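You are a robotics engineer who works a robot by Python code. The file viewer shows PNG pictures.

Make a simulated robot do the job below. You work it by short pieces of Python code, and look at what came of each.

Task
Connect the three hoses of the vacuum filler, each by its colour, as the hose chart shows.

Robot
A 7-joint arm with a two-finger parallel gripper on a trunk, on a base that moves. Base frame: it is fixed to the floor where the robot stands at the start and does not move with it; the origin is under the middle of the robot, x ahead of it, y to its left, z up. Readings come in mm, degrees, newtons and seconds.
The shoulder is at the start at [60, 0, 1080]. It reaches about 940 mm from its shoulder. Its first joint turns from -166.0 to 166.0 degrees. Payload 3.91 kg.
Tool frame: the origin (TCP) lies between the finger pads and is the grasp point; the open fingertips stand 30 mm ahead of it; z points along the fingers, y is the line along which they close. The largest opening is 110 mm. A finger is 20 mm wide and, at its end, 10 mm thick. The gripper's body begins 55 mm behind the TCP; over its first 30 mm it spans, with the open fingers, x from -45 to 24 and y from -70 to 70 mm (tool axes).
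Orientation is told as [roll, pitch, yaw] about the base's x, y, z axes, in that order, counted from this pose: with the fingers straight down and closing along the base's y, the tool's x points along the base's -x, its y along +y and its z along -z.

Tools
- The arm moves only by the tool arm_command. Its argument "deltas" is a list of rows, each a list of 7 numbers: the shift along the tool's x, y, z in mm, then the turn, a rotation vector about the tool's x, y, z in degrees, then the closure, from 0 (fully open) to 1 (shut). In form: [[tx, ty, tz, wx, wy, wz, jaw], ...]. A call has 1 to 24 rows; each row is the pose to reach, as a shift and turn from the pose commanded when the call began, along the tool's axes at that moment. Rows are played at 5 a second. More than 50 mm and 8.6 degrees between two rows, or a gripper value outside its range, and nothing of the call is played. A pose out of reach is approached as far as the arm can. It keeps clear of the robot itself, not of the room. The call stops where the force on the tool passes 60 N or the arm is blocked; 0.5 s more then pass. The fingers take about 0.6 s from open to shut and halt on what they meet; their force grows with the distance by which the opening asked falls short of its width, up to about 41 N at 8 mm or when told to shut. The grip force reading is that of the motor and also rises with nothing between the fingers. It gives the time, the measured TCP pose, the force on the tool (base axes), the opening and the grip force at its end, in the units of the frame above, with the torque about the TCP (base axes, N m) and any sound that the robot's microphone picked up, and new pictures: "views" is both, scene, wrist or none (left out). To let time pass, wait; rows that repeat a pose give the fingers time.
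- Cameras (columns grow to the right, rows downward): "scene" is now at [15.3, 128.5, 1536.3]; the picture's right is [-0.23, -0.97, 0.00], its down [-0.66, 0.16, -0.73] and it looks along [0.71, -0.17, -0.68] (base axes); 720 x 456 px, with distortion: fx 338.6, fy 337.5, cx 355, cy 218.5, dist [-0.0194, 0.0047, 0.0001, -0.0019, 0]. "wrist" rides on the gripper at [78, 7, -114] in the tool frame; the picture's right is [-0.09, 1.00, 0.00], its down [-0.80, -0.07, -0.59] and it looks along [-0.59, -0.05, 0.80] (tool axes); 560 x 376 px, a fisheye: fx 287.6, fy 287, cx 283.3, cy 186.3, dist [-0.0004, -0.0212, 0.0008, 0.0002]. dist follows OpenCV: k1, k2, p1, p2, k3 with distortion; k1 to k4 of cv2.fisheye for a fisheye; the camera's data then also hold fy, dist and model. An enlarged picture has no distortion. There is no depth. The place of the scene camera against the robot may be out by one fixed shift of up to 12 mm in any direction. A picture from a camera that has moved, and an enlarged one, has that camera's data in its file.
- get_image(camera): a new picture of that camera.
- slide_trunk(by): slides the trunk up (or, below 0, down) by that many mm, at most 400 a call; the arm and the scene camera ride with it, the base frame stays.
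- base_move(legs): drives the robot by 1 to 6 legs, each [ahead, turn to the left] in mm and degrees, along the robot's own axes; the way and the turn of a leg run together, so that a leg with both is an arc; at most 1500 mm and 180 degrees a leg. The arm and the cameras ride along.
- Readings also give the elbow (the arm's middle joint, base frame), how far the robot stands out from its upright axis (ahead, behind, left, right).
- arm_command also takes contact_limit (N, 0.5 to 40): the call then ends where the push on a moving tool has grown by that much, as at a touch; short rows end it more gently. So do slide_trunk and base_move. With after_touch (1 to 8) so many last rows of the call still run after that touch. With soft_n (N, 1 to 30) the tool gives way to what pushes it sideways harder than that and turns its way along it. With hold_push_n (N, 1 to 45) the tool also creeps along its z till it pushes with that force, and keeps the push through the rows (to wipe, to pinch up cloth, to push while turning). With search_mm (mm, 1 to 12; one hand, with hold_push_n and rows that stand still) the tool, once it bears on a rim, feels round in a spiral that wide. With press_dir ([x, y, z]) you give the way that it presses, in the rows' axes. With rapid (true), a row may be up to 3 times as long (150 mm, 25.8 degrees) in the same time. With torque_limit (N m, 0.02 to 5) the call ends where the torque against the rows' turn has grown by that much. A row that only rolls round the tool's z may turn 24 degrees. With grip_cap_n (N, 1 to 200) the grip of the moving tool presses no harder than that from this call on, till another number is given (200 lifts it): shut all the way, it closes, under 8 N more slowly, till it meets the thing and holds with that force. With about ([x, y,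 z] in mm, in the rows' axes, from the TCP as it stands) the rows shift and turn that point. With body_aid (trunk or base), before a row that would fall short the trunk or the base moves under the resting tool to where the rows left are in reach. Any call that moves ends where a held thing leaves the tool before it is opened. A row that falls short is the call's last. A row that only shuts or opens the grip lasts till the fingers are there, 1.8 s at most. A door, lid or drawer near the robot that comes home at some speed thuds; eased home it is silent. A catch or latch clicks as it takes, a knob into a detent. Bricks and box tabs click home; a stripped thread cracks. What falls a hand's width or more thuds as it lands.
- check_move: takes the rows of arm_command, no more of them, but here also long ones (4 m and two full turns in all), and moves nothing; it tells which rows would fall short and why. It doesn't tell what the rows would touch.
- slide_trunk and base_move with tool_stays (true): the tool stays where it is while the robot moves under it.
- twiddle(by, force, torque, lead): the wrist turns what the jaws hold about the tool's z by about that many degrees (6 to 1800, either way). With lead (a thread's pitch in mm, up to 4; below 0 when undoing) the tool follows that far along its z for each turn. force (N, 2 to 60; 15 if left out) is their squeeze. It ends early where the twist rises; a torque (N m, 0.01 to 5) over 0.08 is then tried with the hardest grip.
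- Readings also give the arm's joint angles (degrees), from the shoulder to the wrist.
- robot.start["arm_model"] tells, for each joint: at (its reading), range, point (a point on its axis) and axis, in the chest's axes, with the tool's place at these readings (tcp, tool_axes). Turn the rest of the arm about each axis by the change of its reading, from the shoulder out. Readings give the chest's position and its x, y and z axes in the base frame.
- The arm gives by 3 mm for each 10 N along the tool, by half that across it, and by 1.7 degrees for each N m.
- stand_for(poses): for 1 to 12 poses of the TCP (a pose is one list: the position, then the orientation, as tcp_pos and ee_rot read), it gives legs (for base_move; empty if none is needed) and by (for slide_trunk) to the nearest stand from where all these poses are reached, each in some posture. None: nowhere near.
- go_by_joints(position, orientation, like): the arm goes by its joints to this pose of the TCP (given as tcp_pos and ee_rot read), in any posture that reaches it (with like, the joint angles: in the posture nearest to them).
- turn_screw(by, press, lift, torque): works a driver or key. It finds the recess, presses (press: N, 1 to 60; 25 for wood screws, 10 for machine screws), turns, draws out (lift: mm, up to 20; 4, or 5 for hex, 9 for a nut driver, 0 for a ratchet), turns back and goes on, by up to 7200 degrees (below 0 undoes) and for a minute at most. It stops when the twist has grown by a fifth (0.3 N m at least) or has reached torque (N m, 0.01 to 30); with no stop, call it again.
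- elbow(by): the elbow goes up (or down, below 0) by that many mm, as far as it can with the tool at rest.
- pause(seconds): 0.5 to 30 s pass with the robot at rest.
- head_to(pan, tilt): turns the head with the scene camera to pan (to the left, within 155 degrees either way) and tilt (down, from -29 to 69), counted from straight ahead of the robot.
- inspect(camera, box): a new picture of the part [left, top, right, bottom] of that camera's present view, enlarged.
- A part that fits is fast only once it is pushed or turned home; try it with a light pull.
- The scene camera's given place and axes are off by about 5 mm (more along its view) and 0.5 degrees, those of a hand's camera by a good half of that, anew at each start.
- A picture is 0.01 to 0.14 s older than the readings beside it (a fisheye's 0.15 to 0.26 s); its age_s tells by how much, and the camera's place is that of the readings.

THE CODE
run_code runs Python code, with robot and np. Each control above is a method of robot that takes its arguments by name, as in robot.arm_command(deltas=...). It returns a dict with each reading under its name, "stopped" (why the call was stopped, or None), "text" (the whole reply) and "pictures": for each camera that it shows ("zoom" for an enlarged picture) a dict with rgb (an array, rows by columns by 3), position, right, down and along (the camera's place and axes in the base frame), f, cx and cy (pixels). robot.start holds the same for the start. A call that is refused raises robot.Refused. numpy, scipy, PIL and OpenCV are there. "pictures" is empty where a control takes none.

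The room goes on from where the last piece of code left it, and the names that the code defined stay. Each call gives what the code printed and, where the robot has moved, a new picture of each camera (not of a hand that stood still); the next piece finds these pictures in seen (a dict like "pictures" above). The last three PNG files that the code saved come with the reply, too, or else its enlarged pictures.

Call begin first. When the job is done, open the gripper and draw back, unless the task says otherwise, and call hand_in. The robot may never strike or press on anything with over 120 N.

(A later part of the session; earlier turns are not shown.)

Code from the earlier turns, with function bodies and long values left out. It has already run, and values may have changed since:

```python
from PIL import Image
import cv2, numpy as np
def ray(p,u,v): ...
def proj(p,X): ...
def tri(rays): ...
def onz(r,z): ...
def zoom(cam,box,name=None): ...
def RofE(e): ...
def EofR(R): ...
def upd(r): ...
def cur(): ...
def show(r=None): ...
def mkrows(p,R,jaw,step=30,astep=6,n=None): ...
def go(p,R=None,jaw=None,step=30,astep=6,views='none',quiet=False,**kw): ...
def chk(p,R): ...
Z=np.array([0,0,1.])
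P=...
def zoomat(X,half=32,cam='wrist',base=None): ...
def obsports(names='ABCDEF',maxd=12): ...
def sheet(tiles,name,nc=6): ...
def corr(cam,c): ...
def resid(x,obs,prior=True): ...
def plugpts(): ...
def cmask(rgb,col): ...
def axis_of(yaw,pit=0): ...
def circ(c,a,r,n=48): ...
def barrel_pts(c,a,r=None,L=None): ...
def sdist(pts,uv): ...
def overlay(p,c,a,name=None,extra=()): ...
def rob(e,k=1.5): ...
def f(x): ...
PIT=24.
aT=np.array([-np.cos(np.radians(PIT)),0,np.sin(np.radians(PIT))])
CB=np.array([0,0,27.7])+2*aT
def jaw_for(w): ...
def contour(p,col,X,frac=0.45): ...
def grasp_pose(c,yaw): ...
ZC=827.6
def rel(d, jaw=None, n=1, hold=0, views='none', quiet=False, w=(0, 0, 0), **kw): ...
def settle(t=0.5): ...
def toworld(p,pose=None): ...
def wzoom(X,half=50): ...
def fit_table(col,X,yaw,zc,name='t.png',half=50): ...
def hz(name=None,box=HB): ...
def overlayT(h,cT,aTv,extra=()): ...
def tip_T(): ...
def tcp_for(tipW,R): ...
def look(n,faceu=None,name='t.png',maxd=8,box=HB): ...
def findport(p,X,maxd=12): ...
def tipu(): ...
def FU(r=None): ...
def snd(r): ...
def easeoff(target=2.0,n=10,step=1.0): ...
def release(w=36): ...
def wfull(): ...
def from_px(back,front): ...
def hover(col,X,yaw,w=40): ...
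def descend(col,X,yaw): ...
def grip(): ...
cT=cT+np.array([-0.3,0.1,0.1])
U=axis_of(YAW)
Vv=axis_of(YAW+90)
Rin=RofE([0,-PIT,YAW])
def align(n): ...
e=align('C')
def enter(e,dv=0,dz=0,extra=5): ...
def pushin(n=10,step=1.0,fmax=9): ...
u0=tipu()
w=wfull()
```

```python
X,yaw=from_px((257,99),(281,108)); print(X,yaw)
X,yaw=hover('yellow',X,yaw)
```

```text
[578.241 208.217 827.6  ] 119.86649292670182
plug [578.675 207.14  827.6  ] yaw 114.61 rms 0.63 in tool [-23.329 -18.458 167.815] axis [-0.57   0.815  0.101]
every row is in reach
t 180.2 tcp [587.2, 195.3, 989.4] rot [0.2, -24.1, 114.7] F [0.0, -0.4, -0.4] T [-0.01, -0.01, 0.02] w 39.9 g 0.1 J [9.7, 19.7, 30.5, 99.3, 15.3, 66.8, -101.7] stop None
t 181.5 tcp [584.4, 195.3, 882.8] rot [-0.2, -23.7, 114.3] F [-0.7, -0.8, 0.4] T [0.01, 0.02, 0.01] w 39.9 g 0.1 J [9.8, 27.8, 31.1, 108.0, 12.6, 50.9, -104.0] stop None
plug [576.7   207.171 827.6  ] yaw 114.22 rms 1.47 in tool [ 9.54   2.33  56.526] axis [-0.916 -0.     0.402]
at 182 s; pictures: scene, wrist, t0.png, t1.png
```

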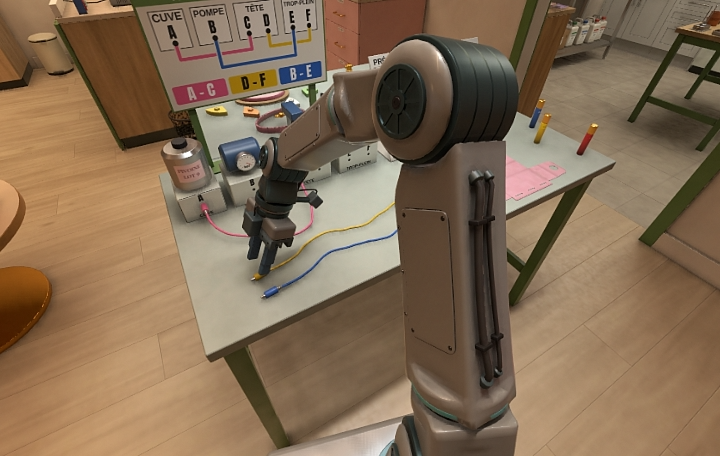

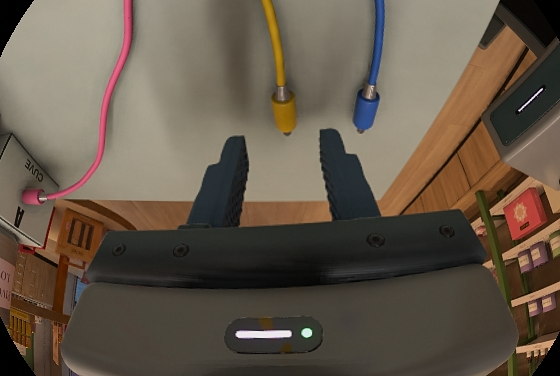

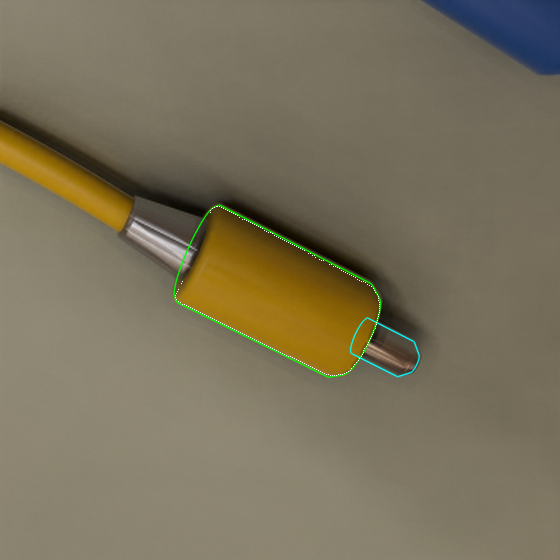

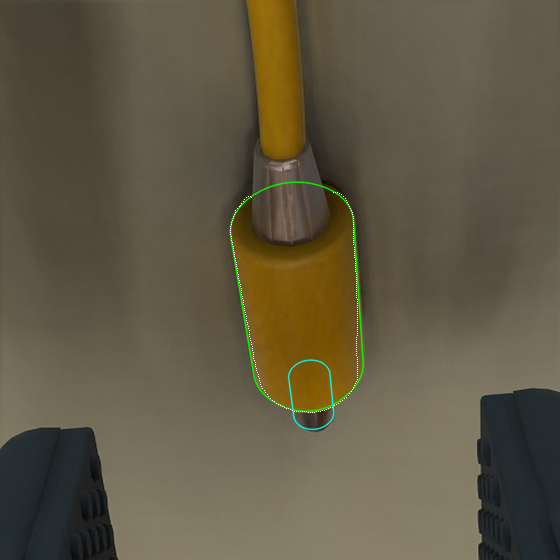

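```python
c_=descend('yellow',X,yaw)
if c_ is not None and np.linalg.norm(c_-CB)<2.5:
    cT=np.array([c_[0]-0.3,0.4,c_[2]+0.1]); grip()
```

```text
t 183.3 tcp [582.4, 197.1, 859.1] rot [0.4, -24.1, 114.1] F [-0.8, 0.2, -0.3] T [0.01, 0.0, 0.01] w 39.9 g 0.0 J [9.5, 30.1, 30.9, 109.2, 12.2, 48.0, -104.5] stop None
t 186.6 tcp [582.6, 195.7, 853.1] rot [0.4, -24.1, 114.1] F [-0.4, -0.2, 0.5] T [0.01, -0.02, 0.0] w 39.9 g 0.0 J [9.4, 30.9, 30.7, 109.5, 11.9, 46.9, -104.7] stop stopped in row 11: the force on the tool changed by as much as was asked; the commanded pose now lies on the row's line, as far along as the tool got
touch z 853.1
plug [575.082 209.637 826.3  ] yaw 114.69 rms 2.69 in tool [-3.114 -0.312 30.86 ] axis [-0.913  0.007  0.408]
shift [-0.678  2.083 -1.7  ]
t 188.6 tcp [579.9, 198.1, 853.1] rot [0.4, -24.1, 114.0] F [-0.5, -0.6, -0.3] T [-0.01, -0.01, -0.02] w 39.9 g 0.2 J [9.3, 30.8, 30.8, 109.7, 12.0, 46.8, -104.5] stop None
plug [575.11  208.845 827.9  ] yaw 114.9 rms 2.35 in tool [-0.495 -0.341 27.826] axis [-0.913  0.011  0.408]
t 192.3 tcp [580.0, 198.3, 852.8] rot [0.4, -24.1, 114.0] F [-0.6, 0.4, 0.6] T [-0.01, -0.03, 0.01] w 12.9 g 10.3 J [9.2, 30.8, 30.8, 109.7, 12.0, 46.8, -104.4] stop None
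t 195.7 tcp [580.2, 196.6, 892.4] rot [0.4, -24.1, 114.0] F [0.2, 0.6, -0.7] T [0.02, 0.0, 0.0] w 12.6 g 36.5 J [10.3, 26.9, 31.9, 108.0, 12.9, 52.1, -103.5] stop None
at 196 s; pictures: scene, wrist, t0.png, t1.png
```

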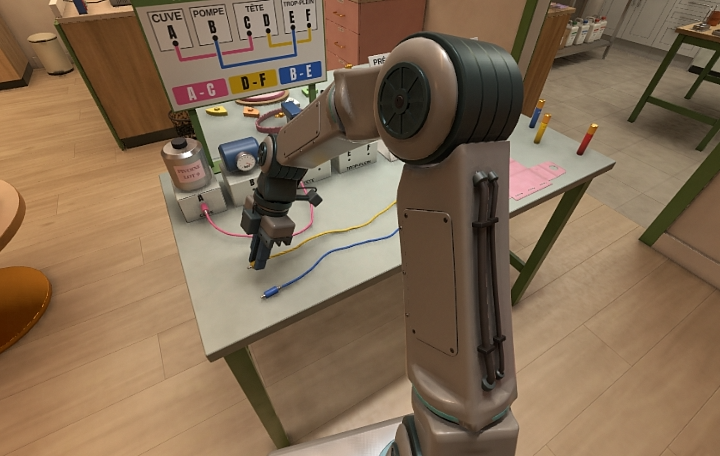

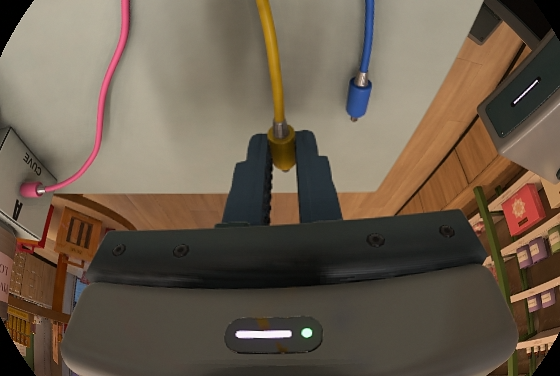

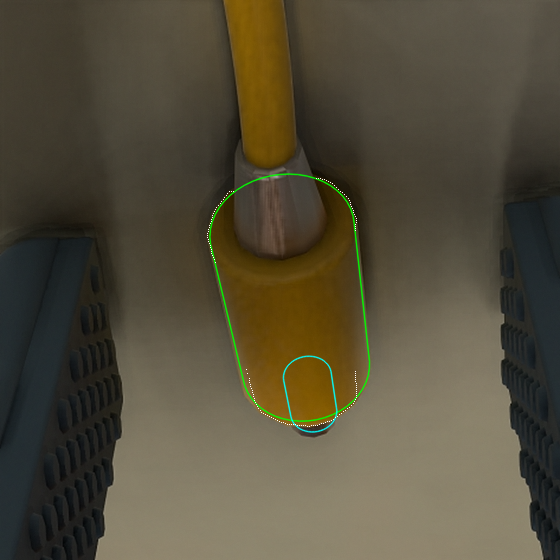

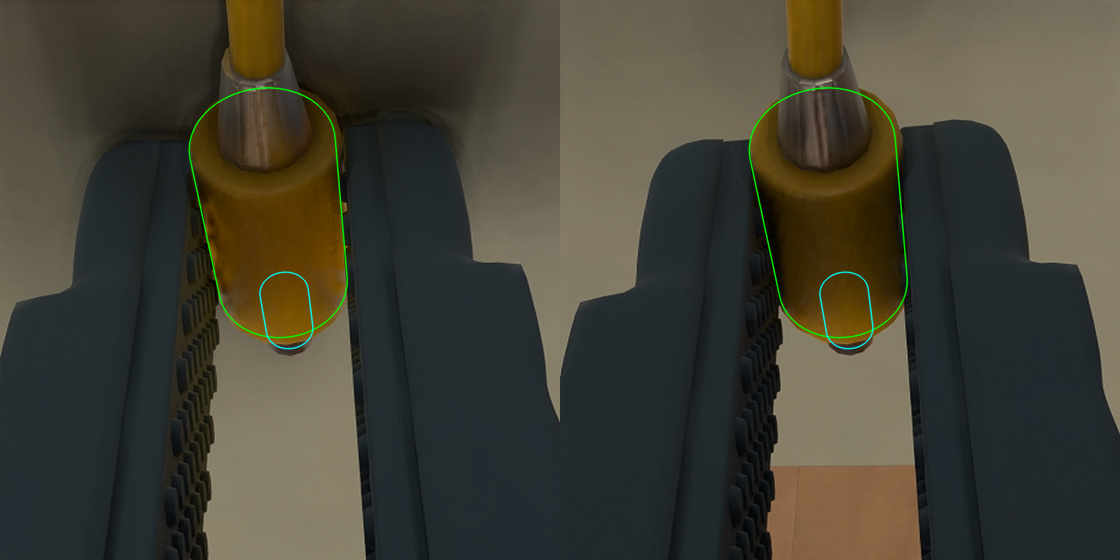

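```python
cT=cT+np.array([-0.6,0.2,-0.3])
def uvz(u,v,z): return U*u+Vv*v+Z*z
def setport(n,u,dv,z=860.7):
    P[n]=uvz(u,P[n]@Vv+dv,z)
setport('D',859.6,3.0); print(P['D']@Vv,P['C']@Vv)
go(uvz(680,-100,940),[0,-PIT,55],step=15,astep=5)
go(tcp_for(P['D']-U*60+Z*15,Rin),Rin,step=15,astep=5); settle(); show()
e=align('D')
```

```text
-213.66538978666443 -143.69260035875539
t 199.2 tcp [682.4, 90.8, 940.6] rot [-0.1, -24.2, 55.2] F [0.1, -0.4, -0.5] T [0.0, -0.04, -0.02] w 12.6 g 37.1 J [10.9, 21.0, 16.9, 104.2, 19.1, 41.6, -63.9] stop None
t 201.7 tcp [794.3, 3.8, 900.1] rot [-0.1, -24.3, 16.1] F [0.4, -0.4, 0.5] T [0.01, -0.03, -0.02] w 12.6 g 36.7 J [1.0, 33.6, -1.2, 89.4, 13.9, 34.6, -28.0] stop None
t 202.3 tcp [794.4, 3.9, 899.9] rot [-0.1, -24.3, 16.2] F [0.0, 0.3, 0.3] T [0.05, 0.01, 0.03] w 12.6 g 36.7 J [1.1, 33.6, -1.1, 89.4, 13.9, 34.6, -28.0] stop None
port D [885.08   30.596 861.478] size [6.87 5.96] err u,v,z [ 59.887   0.115 -13.932] tip u 799.71
port D [884.958  31.026 862.023] size [6.71 5.72] err u,v,z [25.093  1.426  1.013] tip u 834.51
port D [884.914  31.177 860.86 ] size [6.78 5.71] err u,v,z [15.932  0.45  -0.95 ] tip u 843.67
t 205.7 tcp [836.6, 16.2, 886.3] rot [-0.1, -24.3, 16.2] F [0.4, 0.3, 0.0] T [0.01, 0.01, -0.01] w 12.6 g 36.5 J [-0.6, 40.6, -1.9, 79.3, 13.0, 37.5, -25.6] stop None
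at 206 s; pictures: scene, wrist, t0.png, t1.png
```

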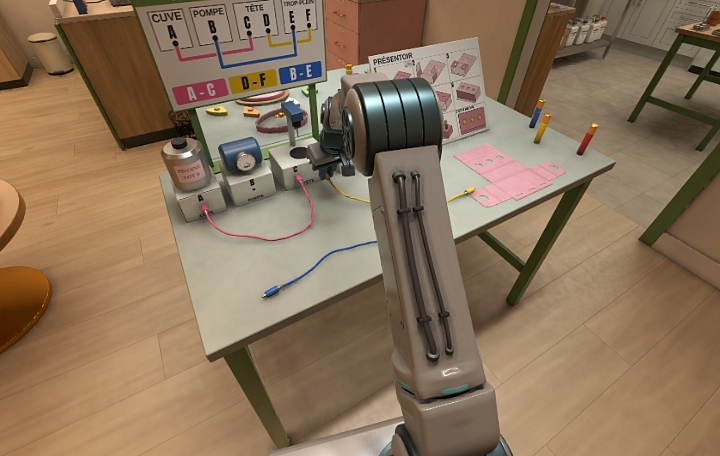

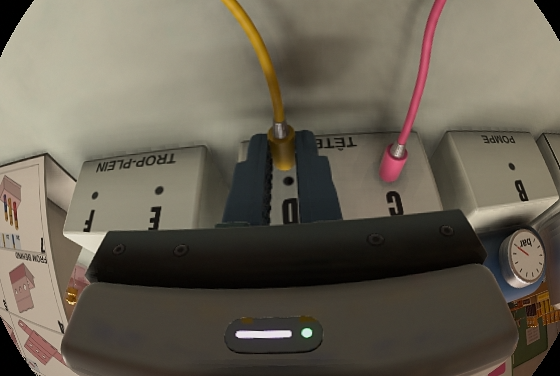

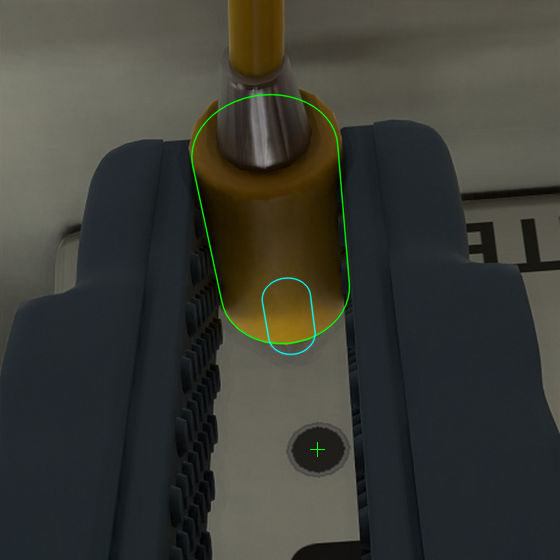

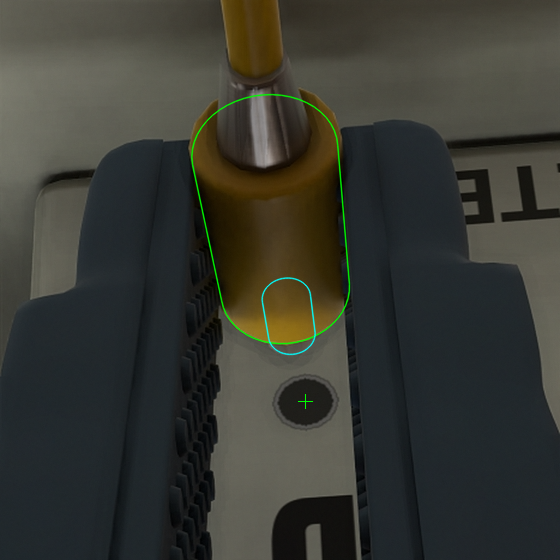

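```python
if not enter(e,0.4,-0.7):
    pushin(12); Image.fromarray(overlayT(hz(),cT,aT)).save('t2.png')
```

```text
t 211.2 tcp [855.2, 23.2, 883.7] rot [-0.1, -23.8, 15.8] F [-1.4, 0.2, -2.6] T [0.01, 0.08, 0.04] w 12.6 g 36.5 J [-1.7, 43.7, -2.6, 73.6, 12.5, 40.3, -23.6] stop None
[]
tip u 863.4301677607517 [-1.539  0.438 -3.1  ]
0 tip u 865.8 F [-0.4 -0.3 -3. ] [] []
1 tip u 866.4 F [-0.7  0.2 -2.5] [] []
2 tip u 865.8 F [-2.3  1.2 -4.2] [] []
3 tip u 867.5 F [-2.1  1.4 -3.8] [] []
4 tip u 868.2 F [-2.2  1.  -4.6] [] []
5 tip u 870.2 F [-3.3  0.4 -2.8] ['heard: snap'] []
6 tip u 870.3 F [-6.2  1.  -3.4] [] []
7 tip u 870.2 F [-6.8  0.9 -4.2] [] []
8 tip u 870.3 F [-9.1 -0.2 -3. ] [] []
at 223 s; pictures: scene, wrist, t1.png, t2.png
```

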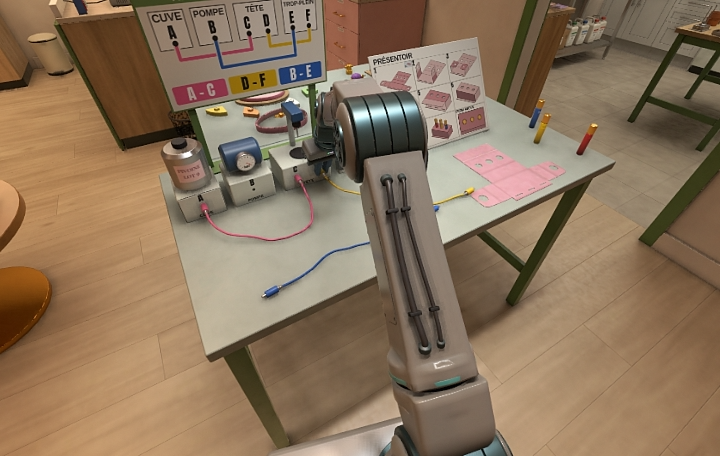

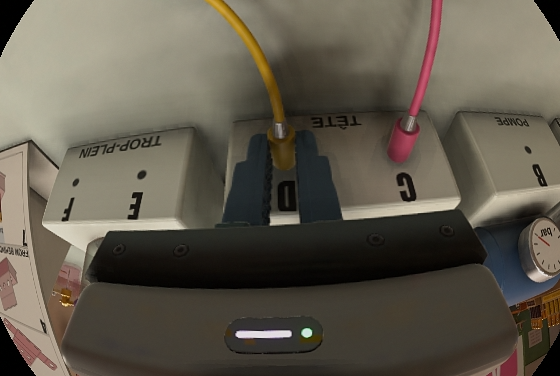

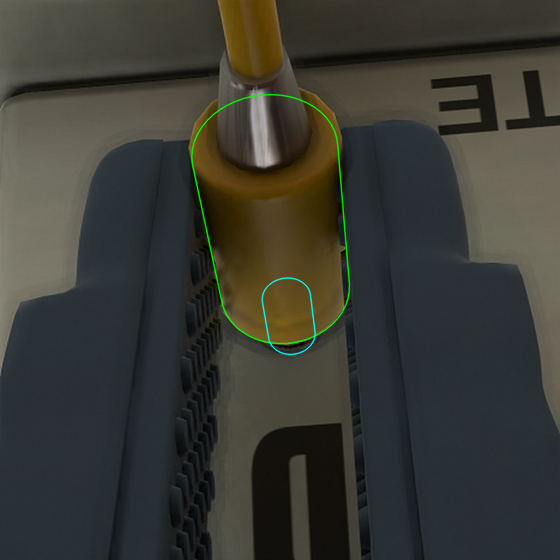

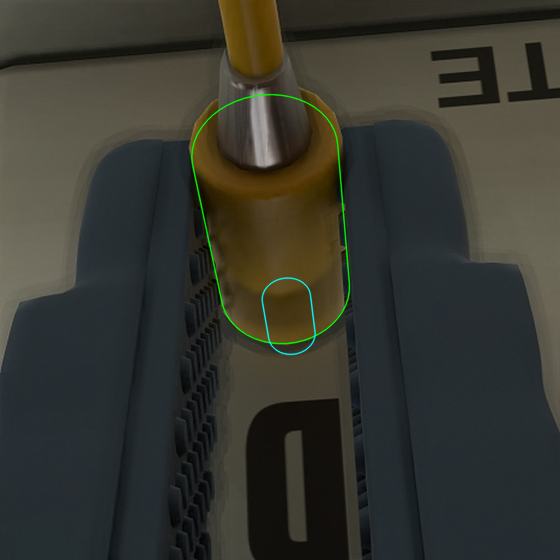

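```python
def finish(n,dz=-0.8):
    rel(Z*dz,hold=2); settle()
    u0=tipu(); easeoff(2.5,n=10)
    if FU()[0]>2 and tipu()>u0-2.5:
        release(); rel(-U*50+Z*40,n=4); settle()
        p=wzoom(P[n]-U*15,half=45); Image.fromarray(p['rgb']).save('t0.png')
        return True
if finish('D'):
    go([710,-260,1000],[0,-10,-20],jaw=0.0); settle()
```

```text
t 223.3 tcp [862.5, 24.6, 886.1] rot [0.0, -23.2, 16.1] F [-11.7, -1.2, -1.4] T [-0.05, 0.31, 0.17] w 12.6 g 36.7 J [-1.8, 45.2, -2.7, 70.9, 12.2, 42.2, -23.3] stop None
0 tip u 869.8 F [-8.4  1.3 -1.7] [] []
1 tip u 869.7 F [-6.7  0.9 -2.1] [] []
2 tip u 869.8 F [-3.5  0.8 -2. ] [] []
3 tip u 869.7 F [-0.7  0.6 -2.6] [] []
4 tip u 869.8 F [-1.1  0.3 -1.9] [] []
5 tip u 869.8 F [ 2.5 -0.1 -3. ] [] []
6 tip u 869.7 F [ 4.1  0.5 -2. ] [] []
[]
t 234.9 tcp [861.4, 24.1, 884.3] rot [-0.1, -24.0, 16.1] F [0.3, 0.7, 0.2] T [-0.01, 0.02, 0.0] w 35.6 g 0.0 J [-1.7, 44.6, -2.5, 71.9, 12.3, 40.9, -23.6] stop None
[]
t 236.4 tcp [843.7, 19.9, 926.0] rot [-0.1, -24.0, 16.1] F [0.4, -0.2, 0.5] T [0.01, -0.03, 0.03] w 35.6 g 0.1 J [-1.4, 39.4, -2.6, 74.5, 11.9, 43.5, -23.5] stop None
[]
t 237.7 tcp [793.7, 5.7, 965.1] rot [-0.1, -24.1, 16.1] F [0.5, -0.6, -0.5] T [0.01, -0.01, 0.01] w 35.6 g 0.3 J [0.1, 29.8, -2.3, 84.3, 12.0, 43.5, -25.1] stop None
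t 240.7 tcp [712.3, -261.6, 1001.3] rot [0.3, -9.8, -20.2] F [0.9, -0.2, -0.4] T [0.0, 0.0, -0.02] w 110.0 g 0.1 J [14.5, 32.3, -17.7, 73.4, 12.1, 66.3, -12.7] stop None
at 241 s; pictures: scene, wrist, t0.png
```

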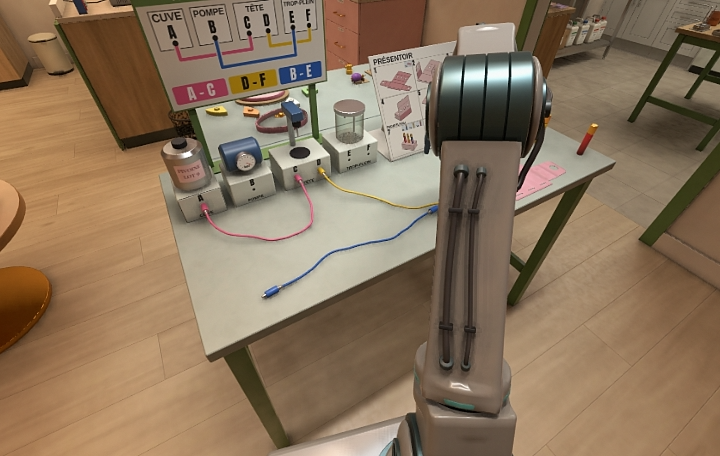

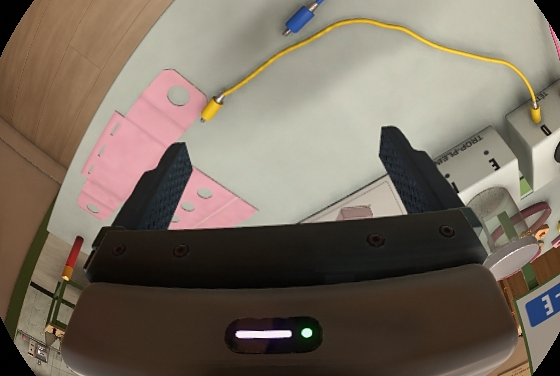

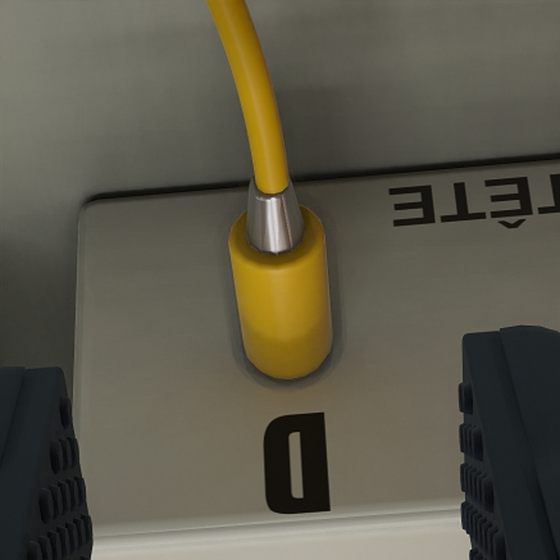

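```python
X,yaw=from_px((217,102),(205,118)); print(X,yaw)
zoom('wrist',[150,60,260,170],'t2.png')
X,yaw=hover('yellow',X,yaw,w=30)
```

```text
[ 739.31  -360.518  827.6  ] -65.41217656207995
plug [ 738.396 -358.675  827.6  ] yaw -65.9 rms 0.87 in tool [-27.424 -83.11  180.72 ] axis [-0.688 -0.716  0.116]
every row is in reach
t 243.3 tcp [732.1, -346.9, 999.4] rot [-0.3, -24.3, -65.9] F [0.8, 0.1, -0.2] T [0.02, 0.01, -0.02] w 29.6 g 0.0 J [7.5, 39.8, -34.0, 67.8, 8.8, 57.3, 31.2] stop None
t 244.5 tcp [732.6, -344.7, 881.8] rot [0.5, -24.1, -66.0] F [-0.4, -0.6, 0.4] T [-0.01, -0.01, 0.02] w 29.6 g 0.0 J [7.6, 45.3, -31.4, 78.0, 10.9, 41.9, 31.9] stop None
plug [ 736.112 -356.209  827.6  ] yaw -66.39 rms 1.65 in tool [11.265 -2.081 54.539] axis [-0.913 -0.01   0.408]
at 245 s; pictures: scene, wrist, t2.png, t0.png, t1.png
```

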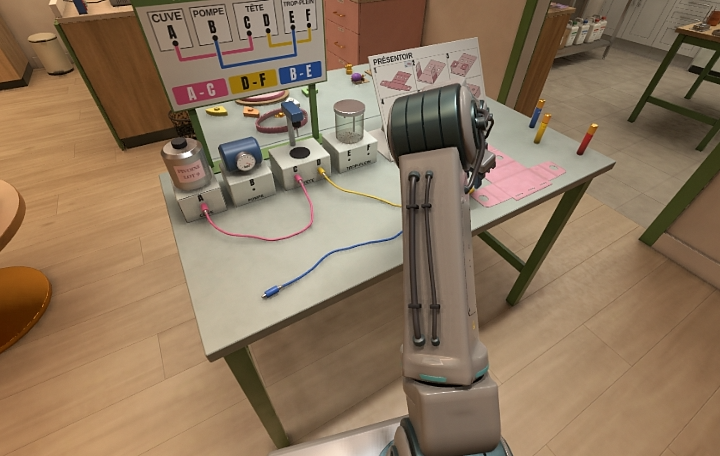

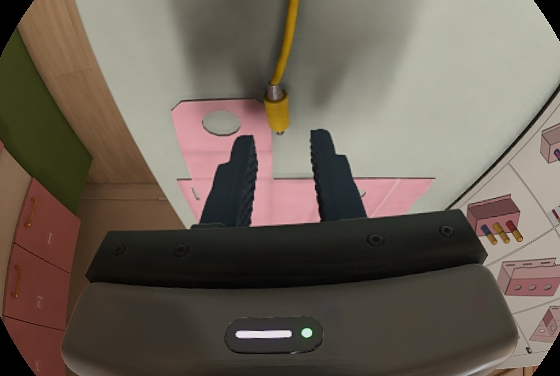

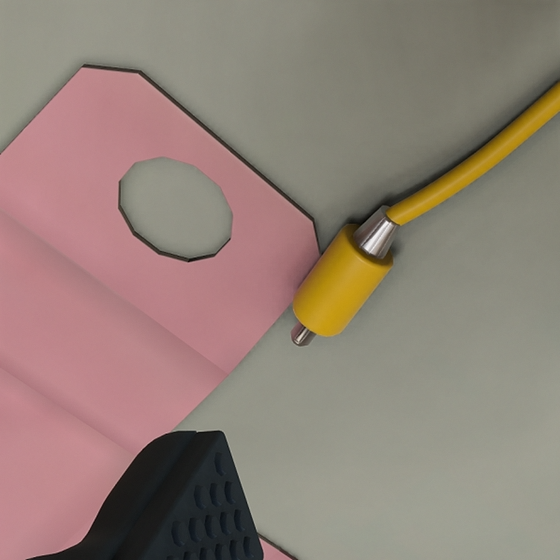

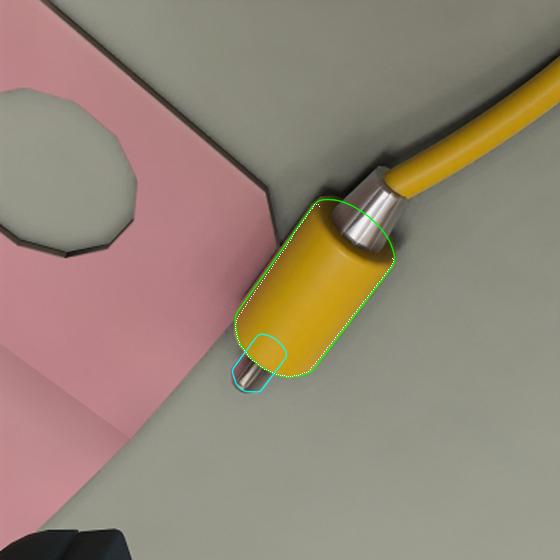

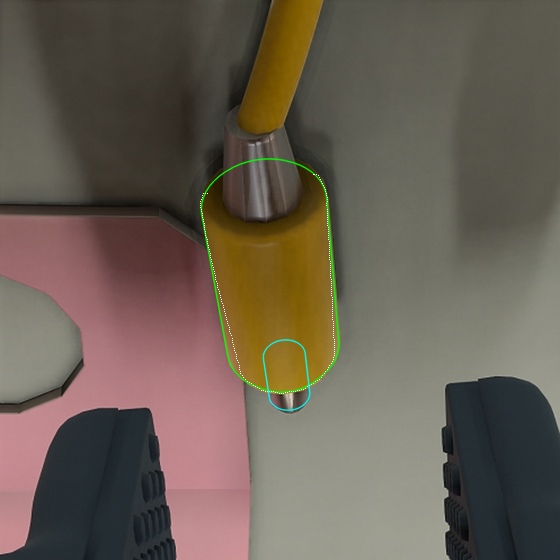

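```python
c_=descend('yellow',X,yaw)
if c_ is not None and np.linalg.norm(c_-CB)<2.5:
    cT=np.array([c_[0]-0.3,0.5,c_[2]+0.1]); grip()
```

```text
t 246.2 tcp [732.0, -344.2, 860.0] rot [0.0, -23.7, -66.2] F [0.0, 0.2, 0.6] T [0.0, -0.01, 0.01] w 29.6 g 0.0 J [7.6, 46.8, -31.2, 79.0, 11.3, 40.1, 32.4] stop None
t 249.4 tcp [730.8, -344.0, 852.9] rot [-0.1, -23.7, -66.2] F [0.5, -0.1, 1.9] T [-0.01, 0.04, 0.01] w 29.6 g 0.0 J [7.6, 47.3, -31.0, 79.6, 11.4, 39.1, 32.5] stop stopped in row 11: the force on the tool changed by as much as was asked; the commanded pose now lies on the row's line, as far along as the tool got
touch z 852.9
plug [ 736.932 -356.768  828.3  ] yaw -66.79 rms 1.84 in tool [-1.49   0.558 30.032] axis [-0.916 -0.01   0.402]
shift [ 0.704  0.125 -1.7  ]
t 251.5 tcp [729.8, -343.4, 854.3] rot [0.0, -23.7, -66.2] F [-0.2, 0.9, -0.7] T [-0.01, -0.03, 0.03] w 29.6 g 0.1 J [7.6, 47.2, -31.0, 79.6, 11.4, 39.2, 32.5] stop None
plug [ 735.493 -354.608  829.1  ] yaw -66.67 rms 1.52 in tool [-1.412  0.554 28.141] axis [-0.916 -0.008  0.402]
t 255.2 tcp [730.1, -343.8, 854.1] rot [0.0, -23.7, -66.2] F [0.2, 0.4, -0.2] T [0.01, 0.02, 0.0] w 13.7 g 10.7 J [7.7, 47.3, -31.0, 79.5, 11.4, 39.2, 32.5] stop None
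t 258.8 tcp [731.8, -343.7, 894.0] rot [0.0, -23.7, -66.2] F [0.8, -0.3, -0.6] T [-0.02, 0.01, -0.01] w 13.0 g 41.0 J [7.3, 44.5, -31.9, 77.3, 10.4, 43.9, 32.4] stop None
at 259 s; pictures: scene, wrist, t0.png, t1.png
```

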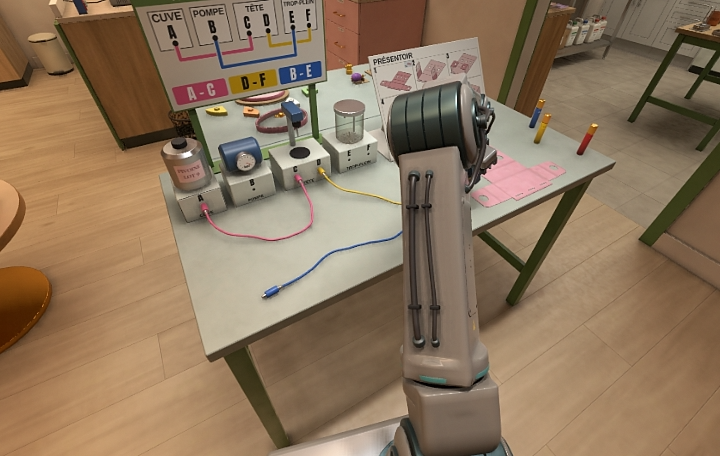

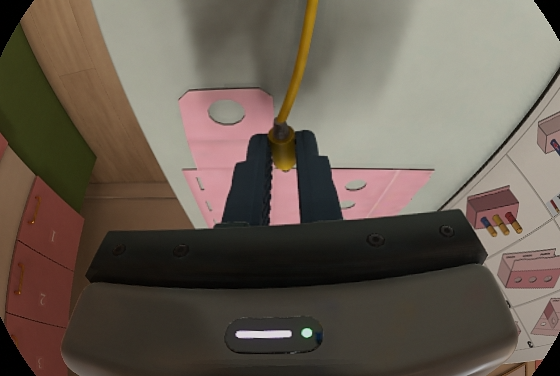

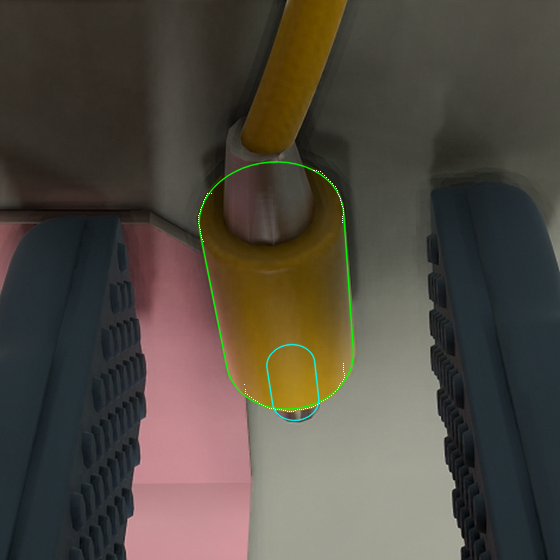

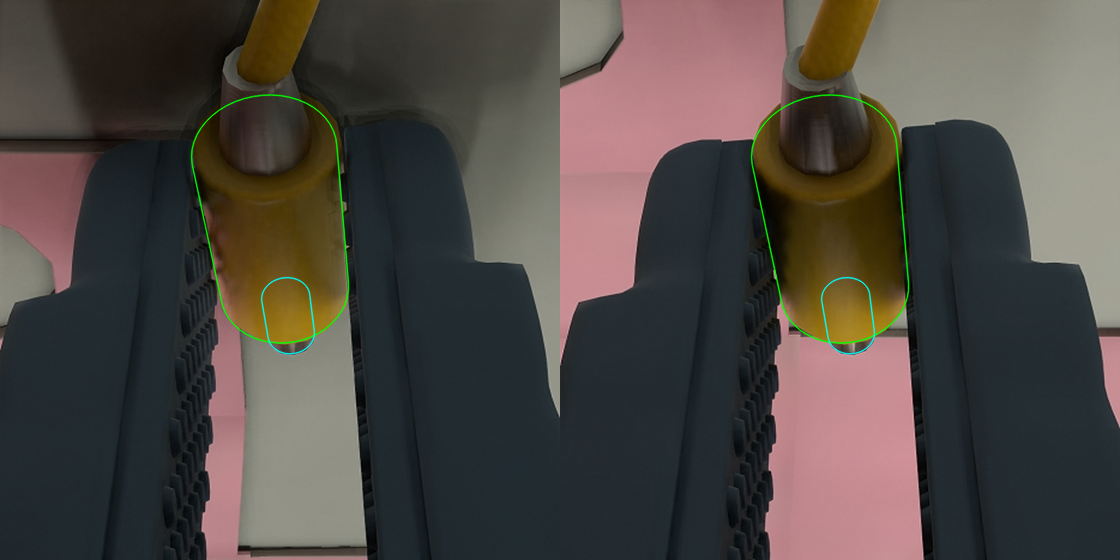

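```python
setport('F',859.5,3.0)
go(uvz(680,-440,915),[0,-PIT,-25],step=12,astep=4)
go(tcp_for(P['F']-U*60+Z*15,Rin),Rin,step=12,astep=4); settle(); show()
sc=robot.get_image(camera='scene')['pictures']['scene']; w=wfull(); Image.fromarray(w['rgb']).save('t2.png')
Xc=onz(ray(sc,391,161),820.5); print('card corner (scene)',Xc@U,Xc@Vv, 'F',P['F']@U,P['F']@Vv)
e=look('F',name='t0.png',box=[234,130,334,230],maxd=10)
```

```text
t 261.9 tcp [774.0, -236.5, 915.9] rot [-0.2, -23.8, -25.1] F [-0.8, 0.2, 0.1] T [-0.05, 0.02, 0.01] w 13.0 g 40.9 J [11.6, 36.4, -13.0, 82.7, 9.2, 38.1, -1.7] stop None
t 264.6 tcp [837.3, -146.5, 899.1] rot [-0.1, -24.1, 15.8] F [-0.7, 0.2, 0.7] T [0.02, 0.0, 0.01] w 13.0 g 40.9 J [20.0, 43.6, 7.4, 71.7, 10.3, 44.6, -37.5] stop None
t 265.1 tcp [837.4, -146.3, 898.9] rot [-0.1, -24.1, 15.8] F [-0.2, -0.4, 0.3] T [-0.01, -0.01, 0.0] w 13.0 g 41.2 J [19.9, 43.6, 7.3, 71.7, 10.3, 44.6, -37.5] stop None
card corner (scene) 869.4378293785288 -441.81424191316955 F 859.4999999999999 -369.45297992367557
port F [ 928.153 -120.977  862.833] size [6.83 5.95] err u,v,z [ 59.123  -0.882 -11.024] tip u 800.38
at 265 s; pictures: scene, wrist, t2.png, t0.png
```

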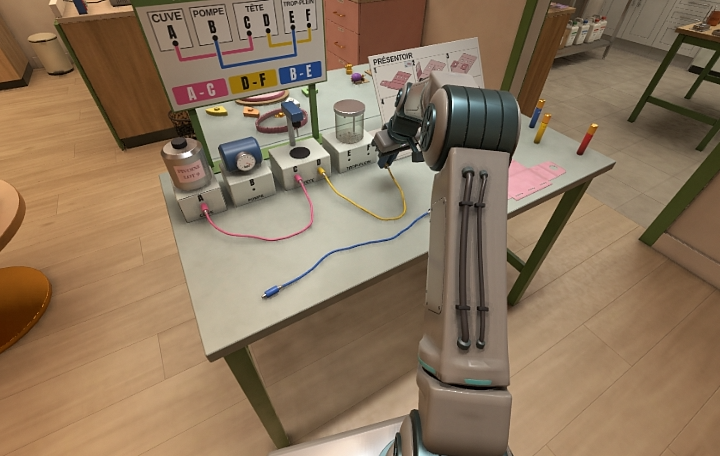

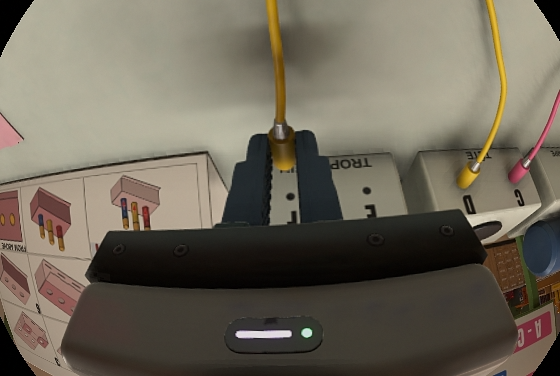

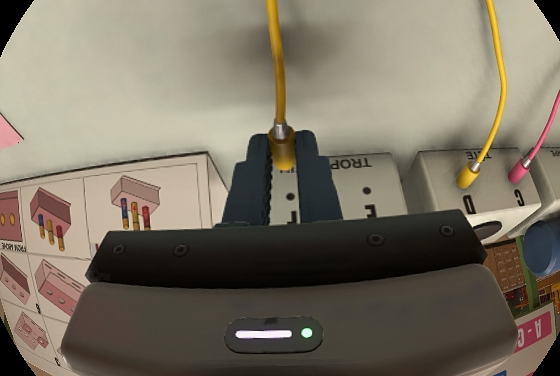

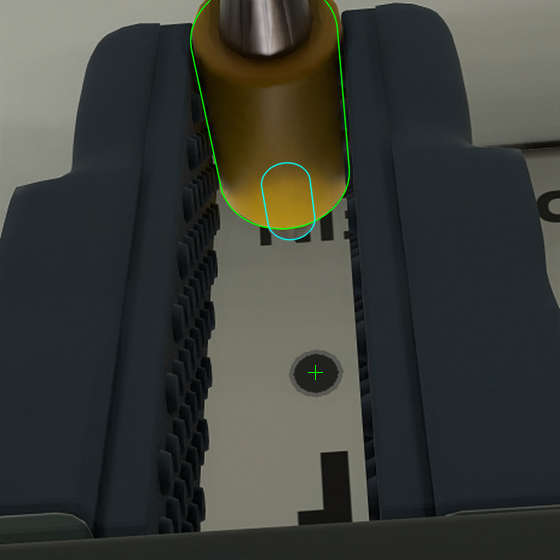

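```python
Xc=onz(ray(w,208,152),820.5); print('card corner (wrist)',Xc@U,Xc@Vv)
setport('F',861.5,-0.8,861.3)
e=align('F')
```

```text
card corner (wrist) 844.3121403827822 -441.87374054978443
port F [ 930.102 -120.52   861.813] size [6.89 6.01] err u,v,z [ 61.123  -0.976 -12.045] tip u 800.38
port F [ 929.748 -119.278  862.831] size [6.79 5.78] err u,v,z [24.2    0.643 -0.527] tip u 837.3
port F [ 930.091 -120.482  860.588] size [6.79 5.71] err u,v,z [16.591  0.631 -1.009] tip u 844.91
t 268.5 tcp [880.7, -135.6, 886.7] rot [0.0, -24.0, 15.7] F [0.1, -0.9, 0.0] T [0.03, 0.04, 0.0] w 13.0 g 40.6 J [16.6, 51.5, 6.1, 58.8, 9.1, 49.1, -34.2] stop None
at 268 s; pictures: scene, wrist, t0.png, t1.png
```

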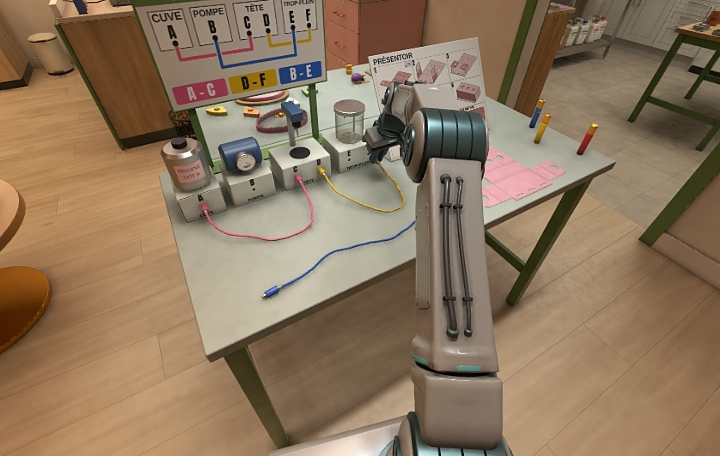

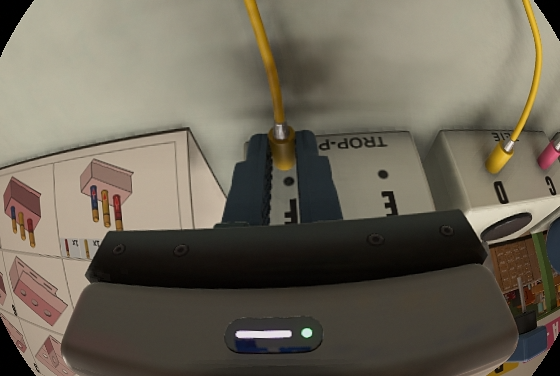

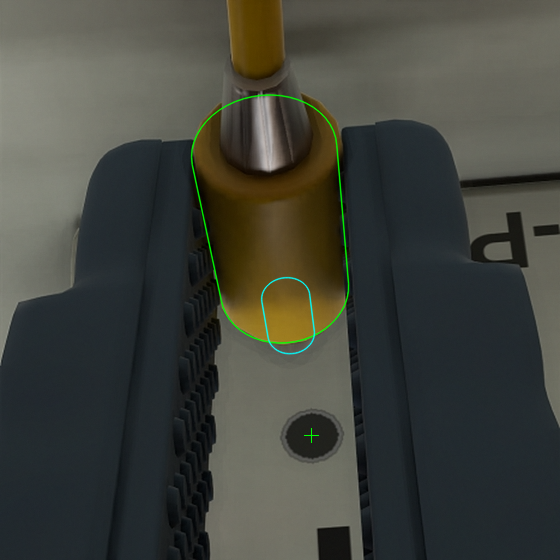

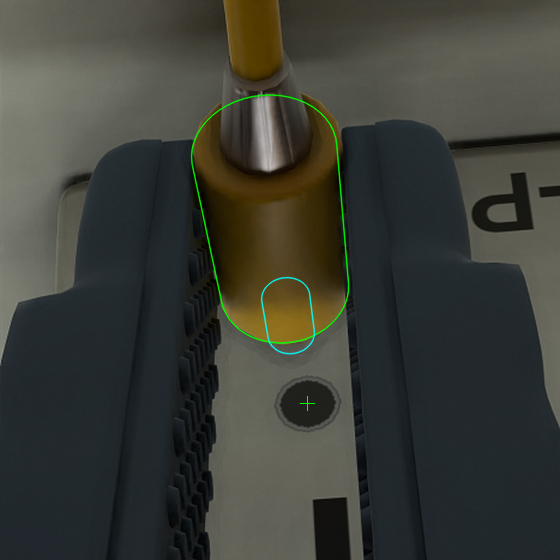

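```python
if not enter(e,0.5,-1.1,extra=4):
    pushin(12); Image.fromarray(overlayT(hz(),cT,aT)).save('t2.png')
```

```text
t 273.4 tcp [901.2, -128.2, 886.6] rot [0.0, -24.2, 15.6] F [1.3, -0.4, 1.1] T [-0.01, -0.04, -0.04] w 13.0 g 41.2 J [15.1, 55.1, 5.6, 51.7, 8.5, 52.3, -32.6] stop None
[]
tip u 866.7395358842365 [-0.192 -0.673  1.4  ]
0 tip u 867.6 F [-0.8 -0.7 -0.4] [] []
1 tip u 869.2 F [ 2.8 -1.8  2.4] ['heard: snap'] []
2 tip u 869.2 F [ 1.  -0.1  2.6] [] []
3 tip u 869.2 F [-0.5 -1.6  1.3] [] []
4 tip u 869.2 F [-4.3 -1.8  1.8] [] []
5 tip u 869.2 F [-6.9 -0.2  1.9] [] []
6 tip u 869.3 F [-10.5  -0.4   0.8] [] []
at 282 s; pictures: scene, wrist, t1.png, t2.png
```

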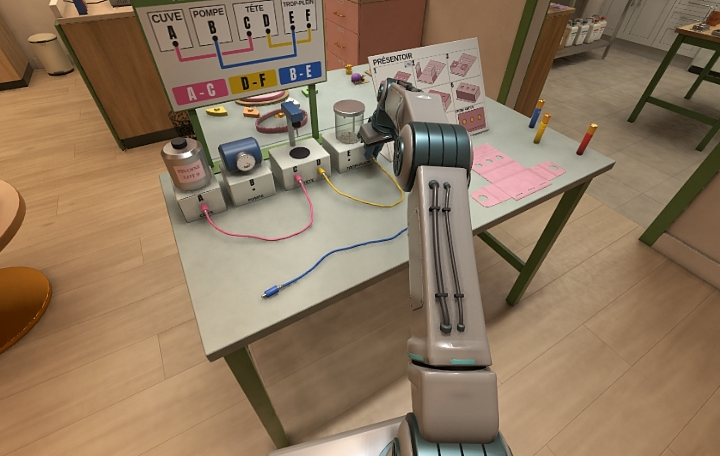

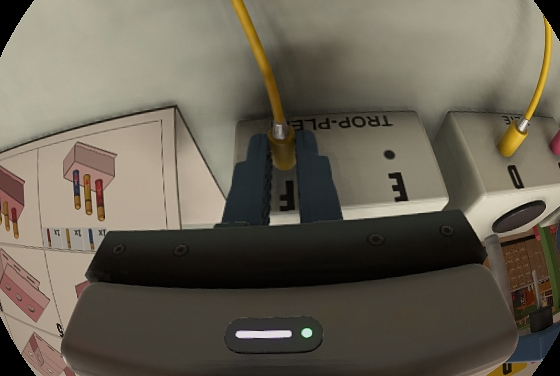

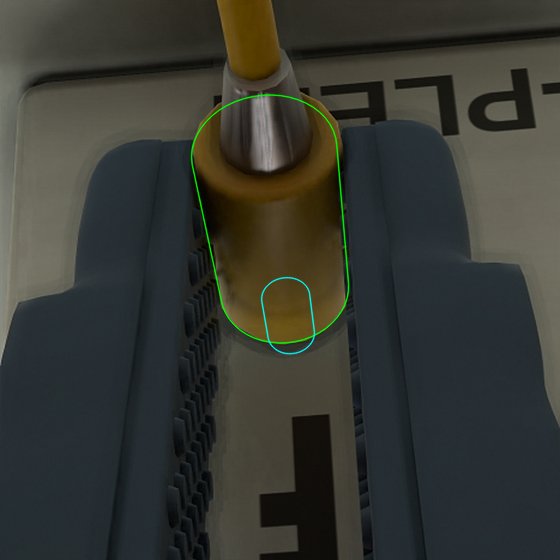

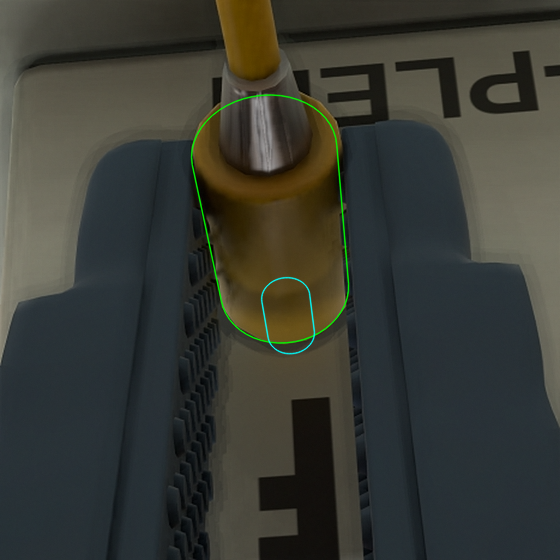

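```python
if finish('F',0.3):
    go([640,-150,1020],[0,-10,0],jaw=0.0); settle()
```

```text
t 283.0 tcp [903.9, -127.7, 886.5] rot [0.1, -23.8, 15.8] F [-10.9, -2.9, -0.2] T [-0.04, 0.14, 0.14] w 13.0 g 41.1 J [14.8, 56.3, 5.4, 49.3, 8.3, 53.9, -32.4] stop None
0 tip u 869.2 F [-10.6   0.5  -0.8] [] []
1 tip u 869.3 F [-5.6  0.4  2.2] [] []
2 tip u 869.3 F [-3.9 -1.   0.7] [] []
3 tip u 869.3 F [-0.2 -0.9  0.7] [] []
4 tip u 869.3 F [ 1.2 -1.3  2.1] [] []
5 tip u 869.3 F [ 1.2 -1.2  2.1] [] []
6 tip u 869.2 F [4.  0.  2.2] [] []
[]
t 294.6 tcp [904.0, -128.4, 883.7] rot [0.0, -24.0, 15.9] F [0.4, -0.5, 0.4] T [0.0, -0.03, 0.0] w 36.3 g 0.0 J [15.0, 55.9, 5.6, 50.3, 8.4, 52.9, -32.6] stop None
[]
t 296.1 tcp [885.2, -133.4, 925.5] rot [0.0, -24.0, 15.9] F [-0.7, 0.1, -0.8] T [-0.01, 0.01, 0.03] w 36.3 g 0.0 J [16.1, 50.7, 5.8, 53.6, 8.6, 54.9, -32.9] stop None
[]
t 297.4 tcp [837.6, -145.8, 965.4] rot [0.0, -24.0, 15.9] F [-0.4, 0.4, 0.0] T [-0.01, -0.01, 0.03] w 36.3 g 0.1 J [19.4, 40.6, 6.8, 65.8, 9.7, 53.3, -35.4] stop None
t 299.7 tcp [640.2, -150.0, 1020.9] rot [-0.2, -10.2, 0.1] F [0.6, 0.5, -0.4] T [0.03, 0.04, -0.02] w 110.1 g 0.1 J [17.8, 14.1, -0.8, 96.4, 3.8, 59.8, -20.3] stop None
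at 300 s; pictures: scene, wrist, t0.png
```

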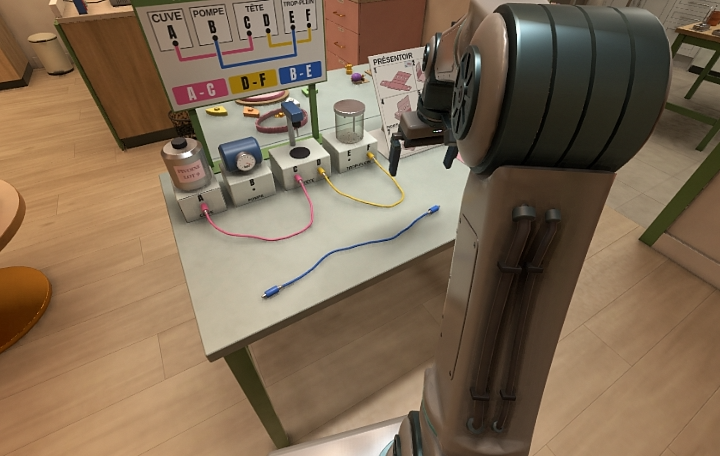

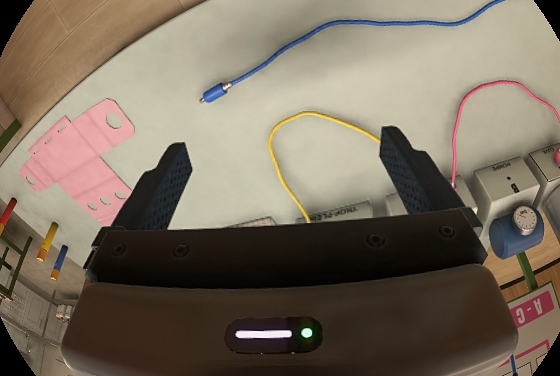

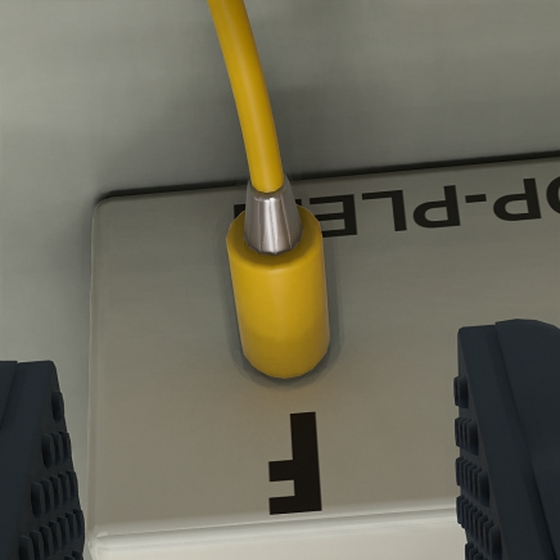

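```python
X,yaw=from_px((222,89),(204,98)); print(X,yaw)
X,yaw=hover('blue',X,yaw,w=40)
```

```text
[ 690.801 -234.315  827.6  ] -70.45240222299277
plug [ 690.637 -231.672  827.6  ] yaw -67.12 rms 1.23 in tool [-15.106 -81.163 199.42 ] axis [-0.381 -0.922  0.071]
every row is in reach
t 302.9 tcp [684.2, -220.3, 1000.0] rot [0.0, -24.3, -67.2] F [0.6, -0.3, -0.5] T [0.03, -0.01, 0.01] w 40.0 g 0.2 J [1.6, 22.9, -19.3, 91.1, -13.5, 51.6, 55.8] stop None
t 304.2 tcp [684.7, -217.7, 881.7] rot [0.0, -23.5, -67.3] F [0.0, 0.0, 0.9] T [-0.02, -0.02, 0.01] w 40.0 g 0.0 J [1.2, 30.9, -19.7, 99.7, -13.4, 36.3, 60.0] stop None
plug [ 688.514 -230.865  827.6  ] yaw -68.67 rms 2.16 in tool [ 9.289 -1.523 55.281] axis [-0.917 -0.024  0.399]
at 305 s; pictures: scene, wrist, t0.png, t1.png
```

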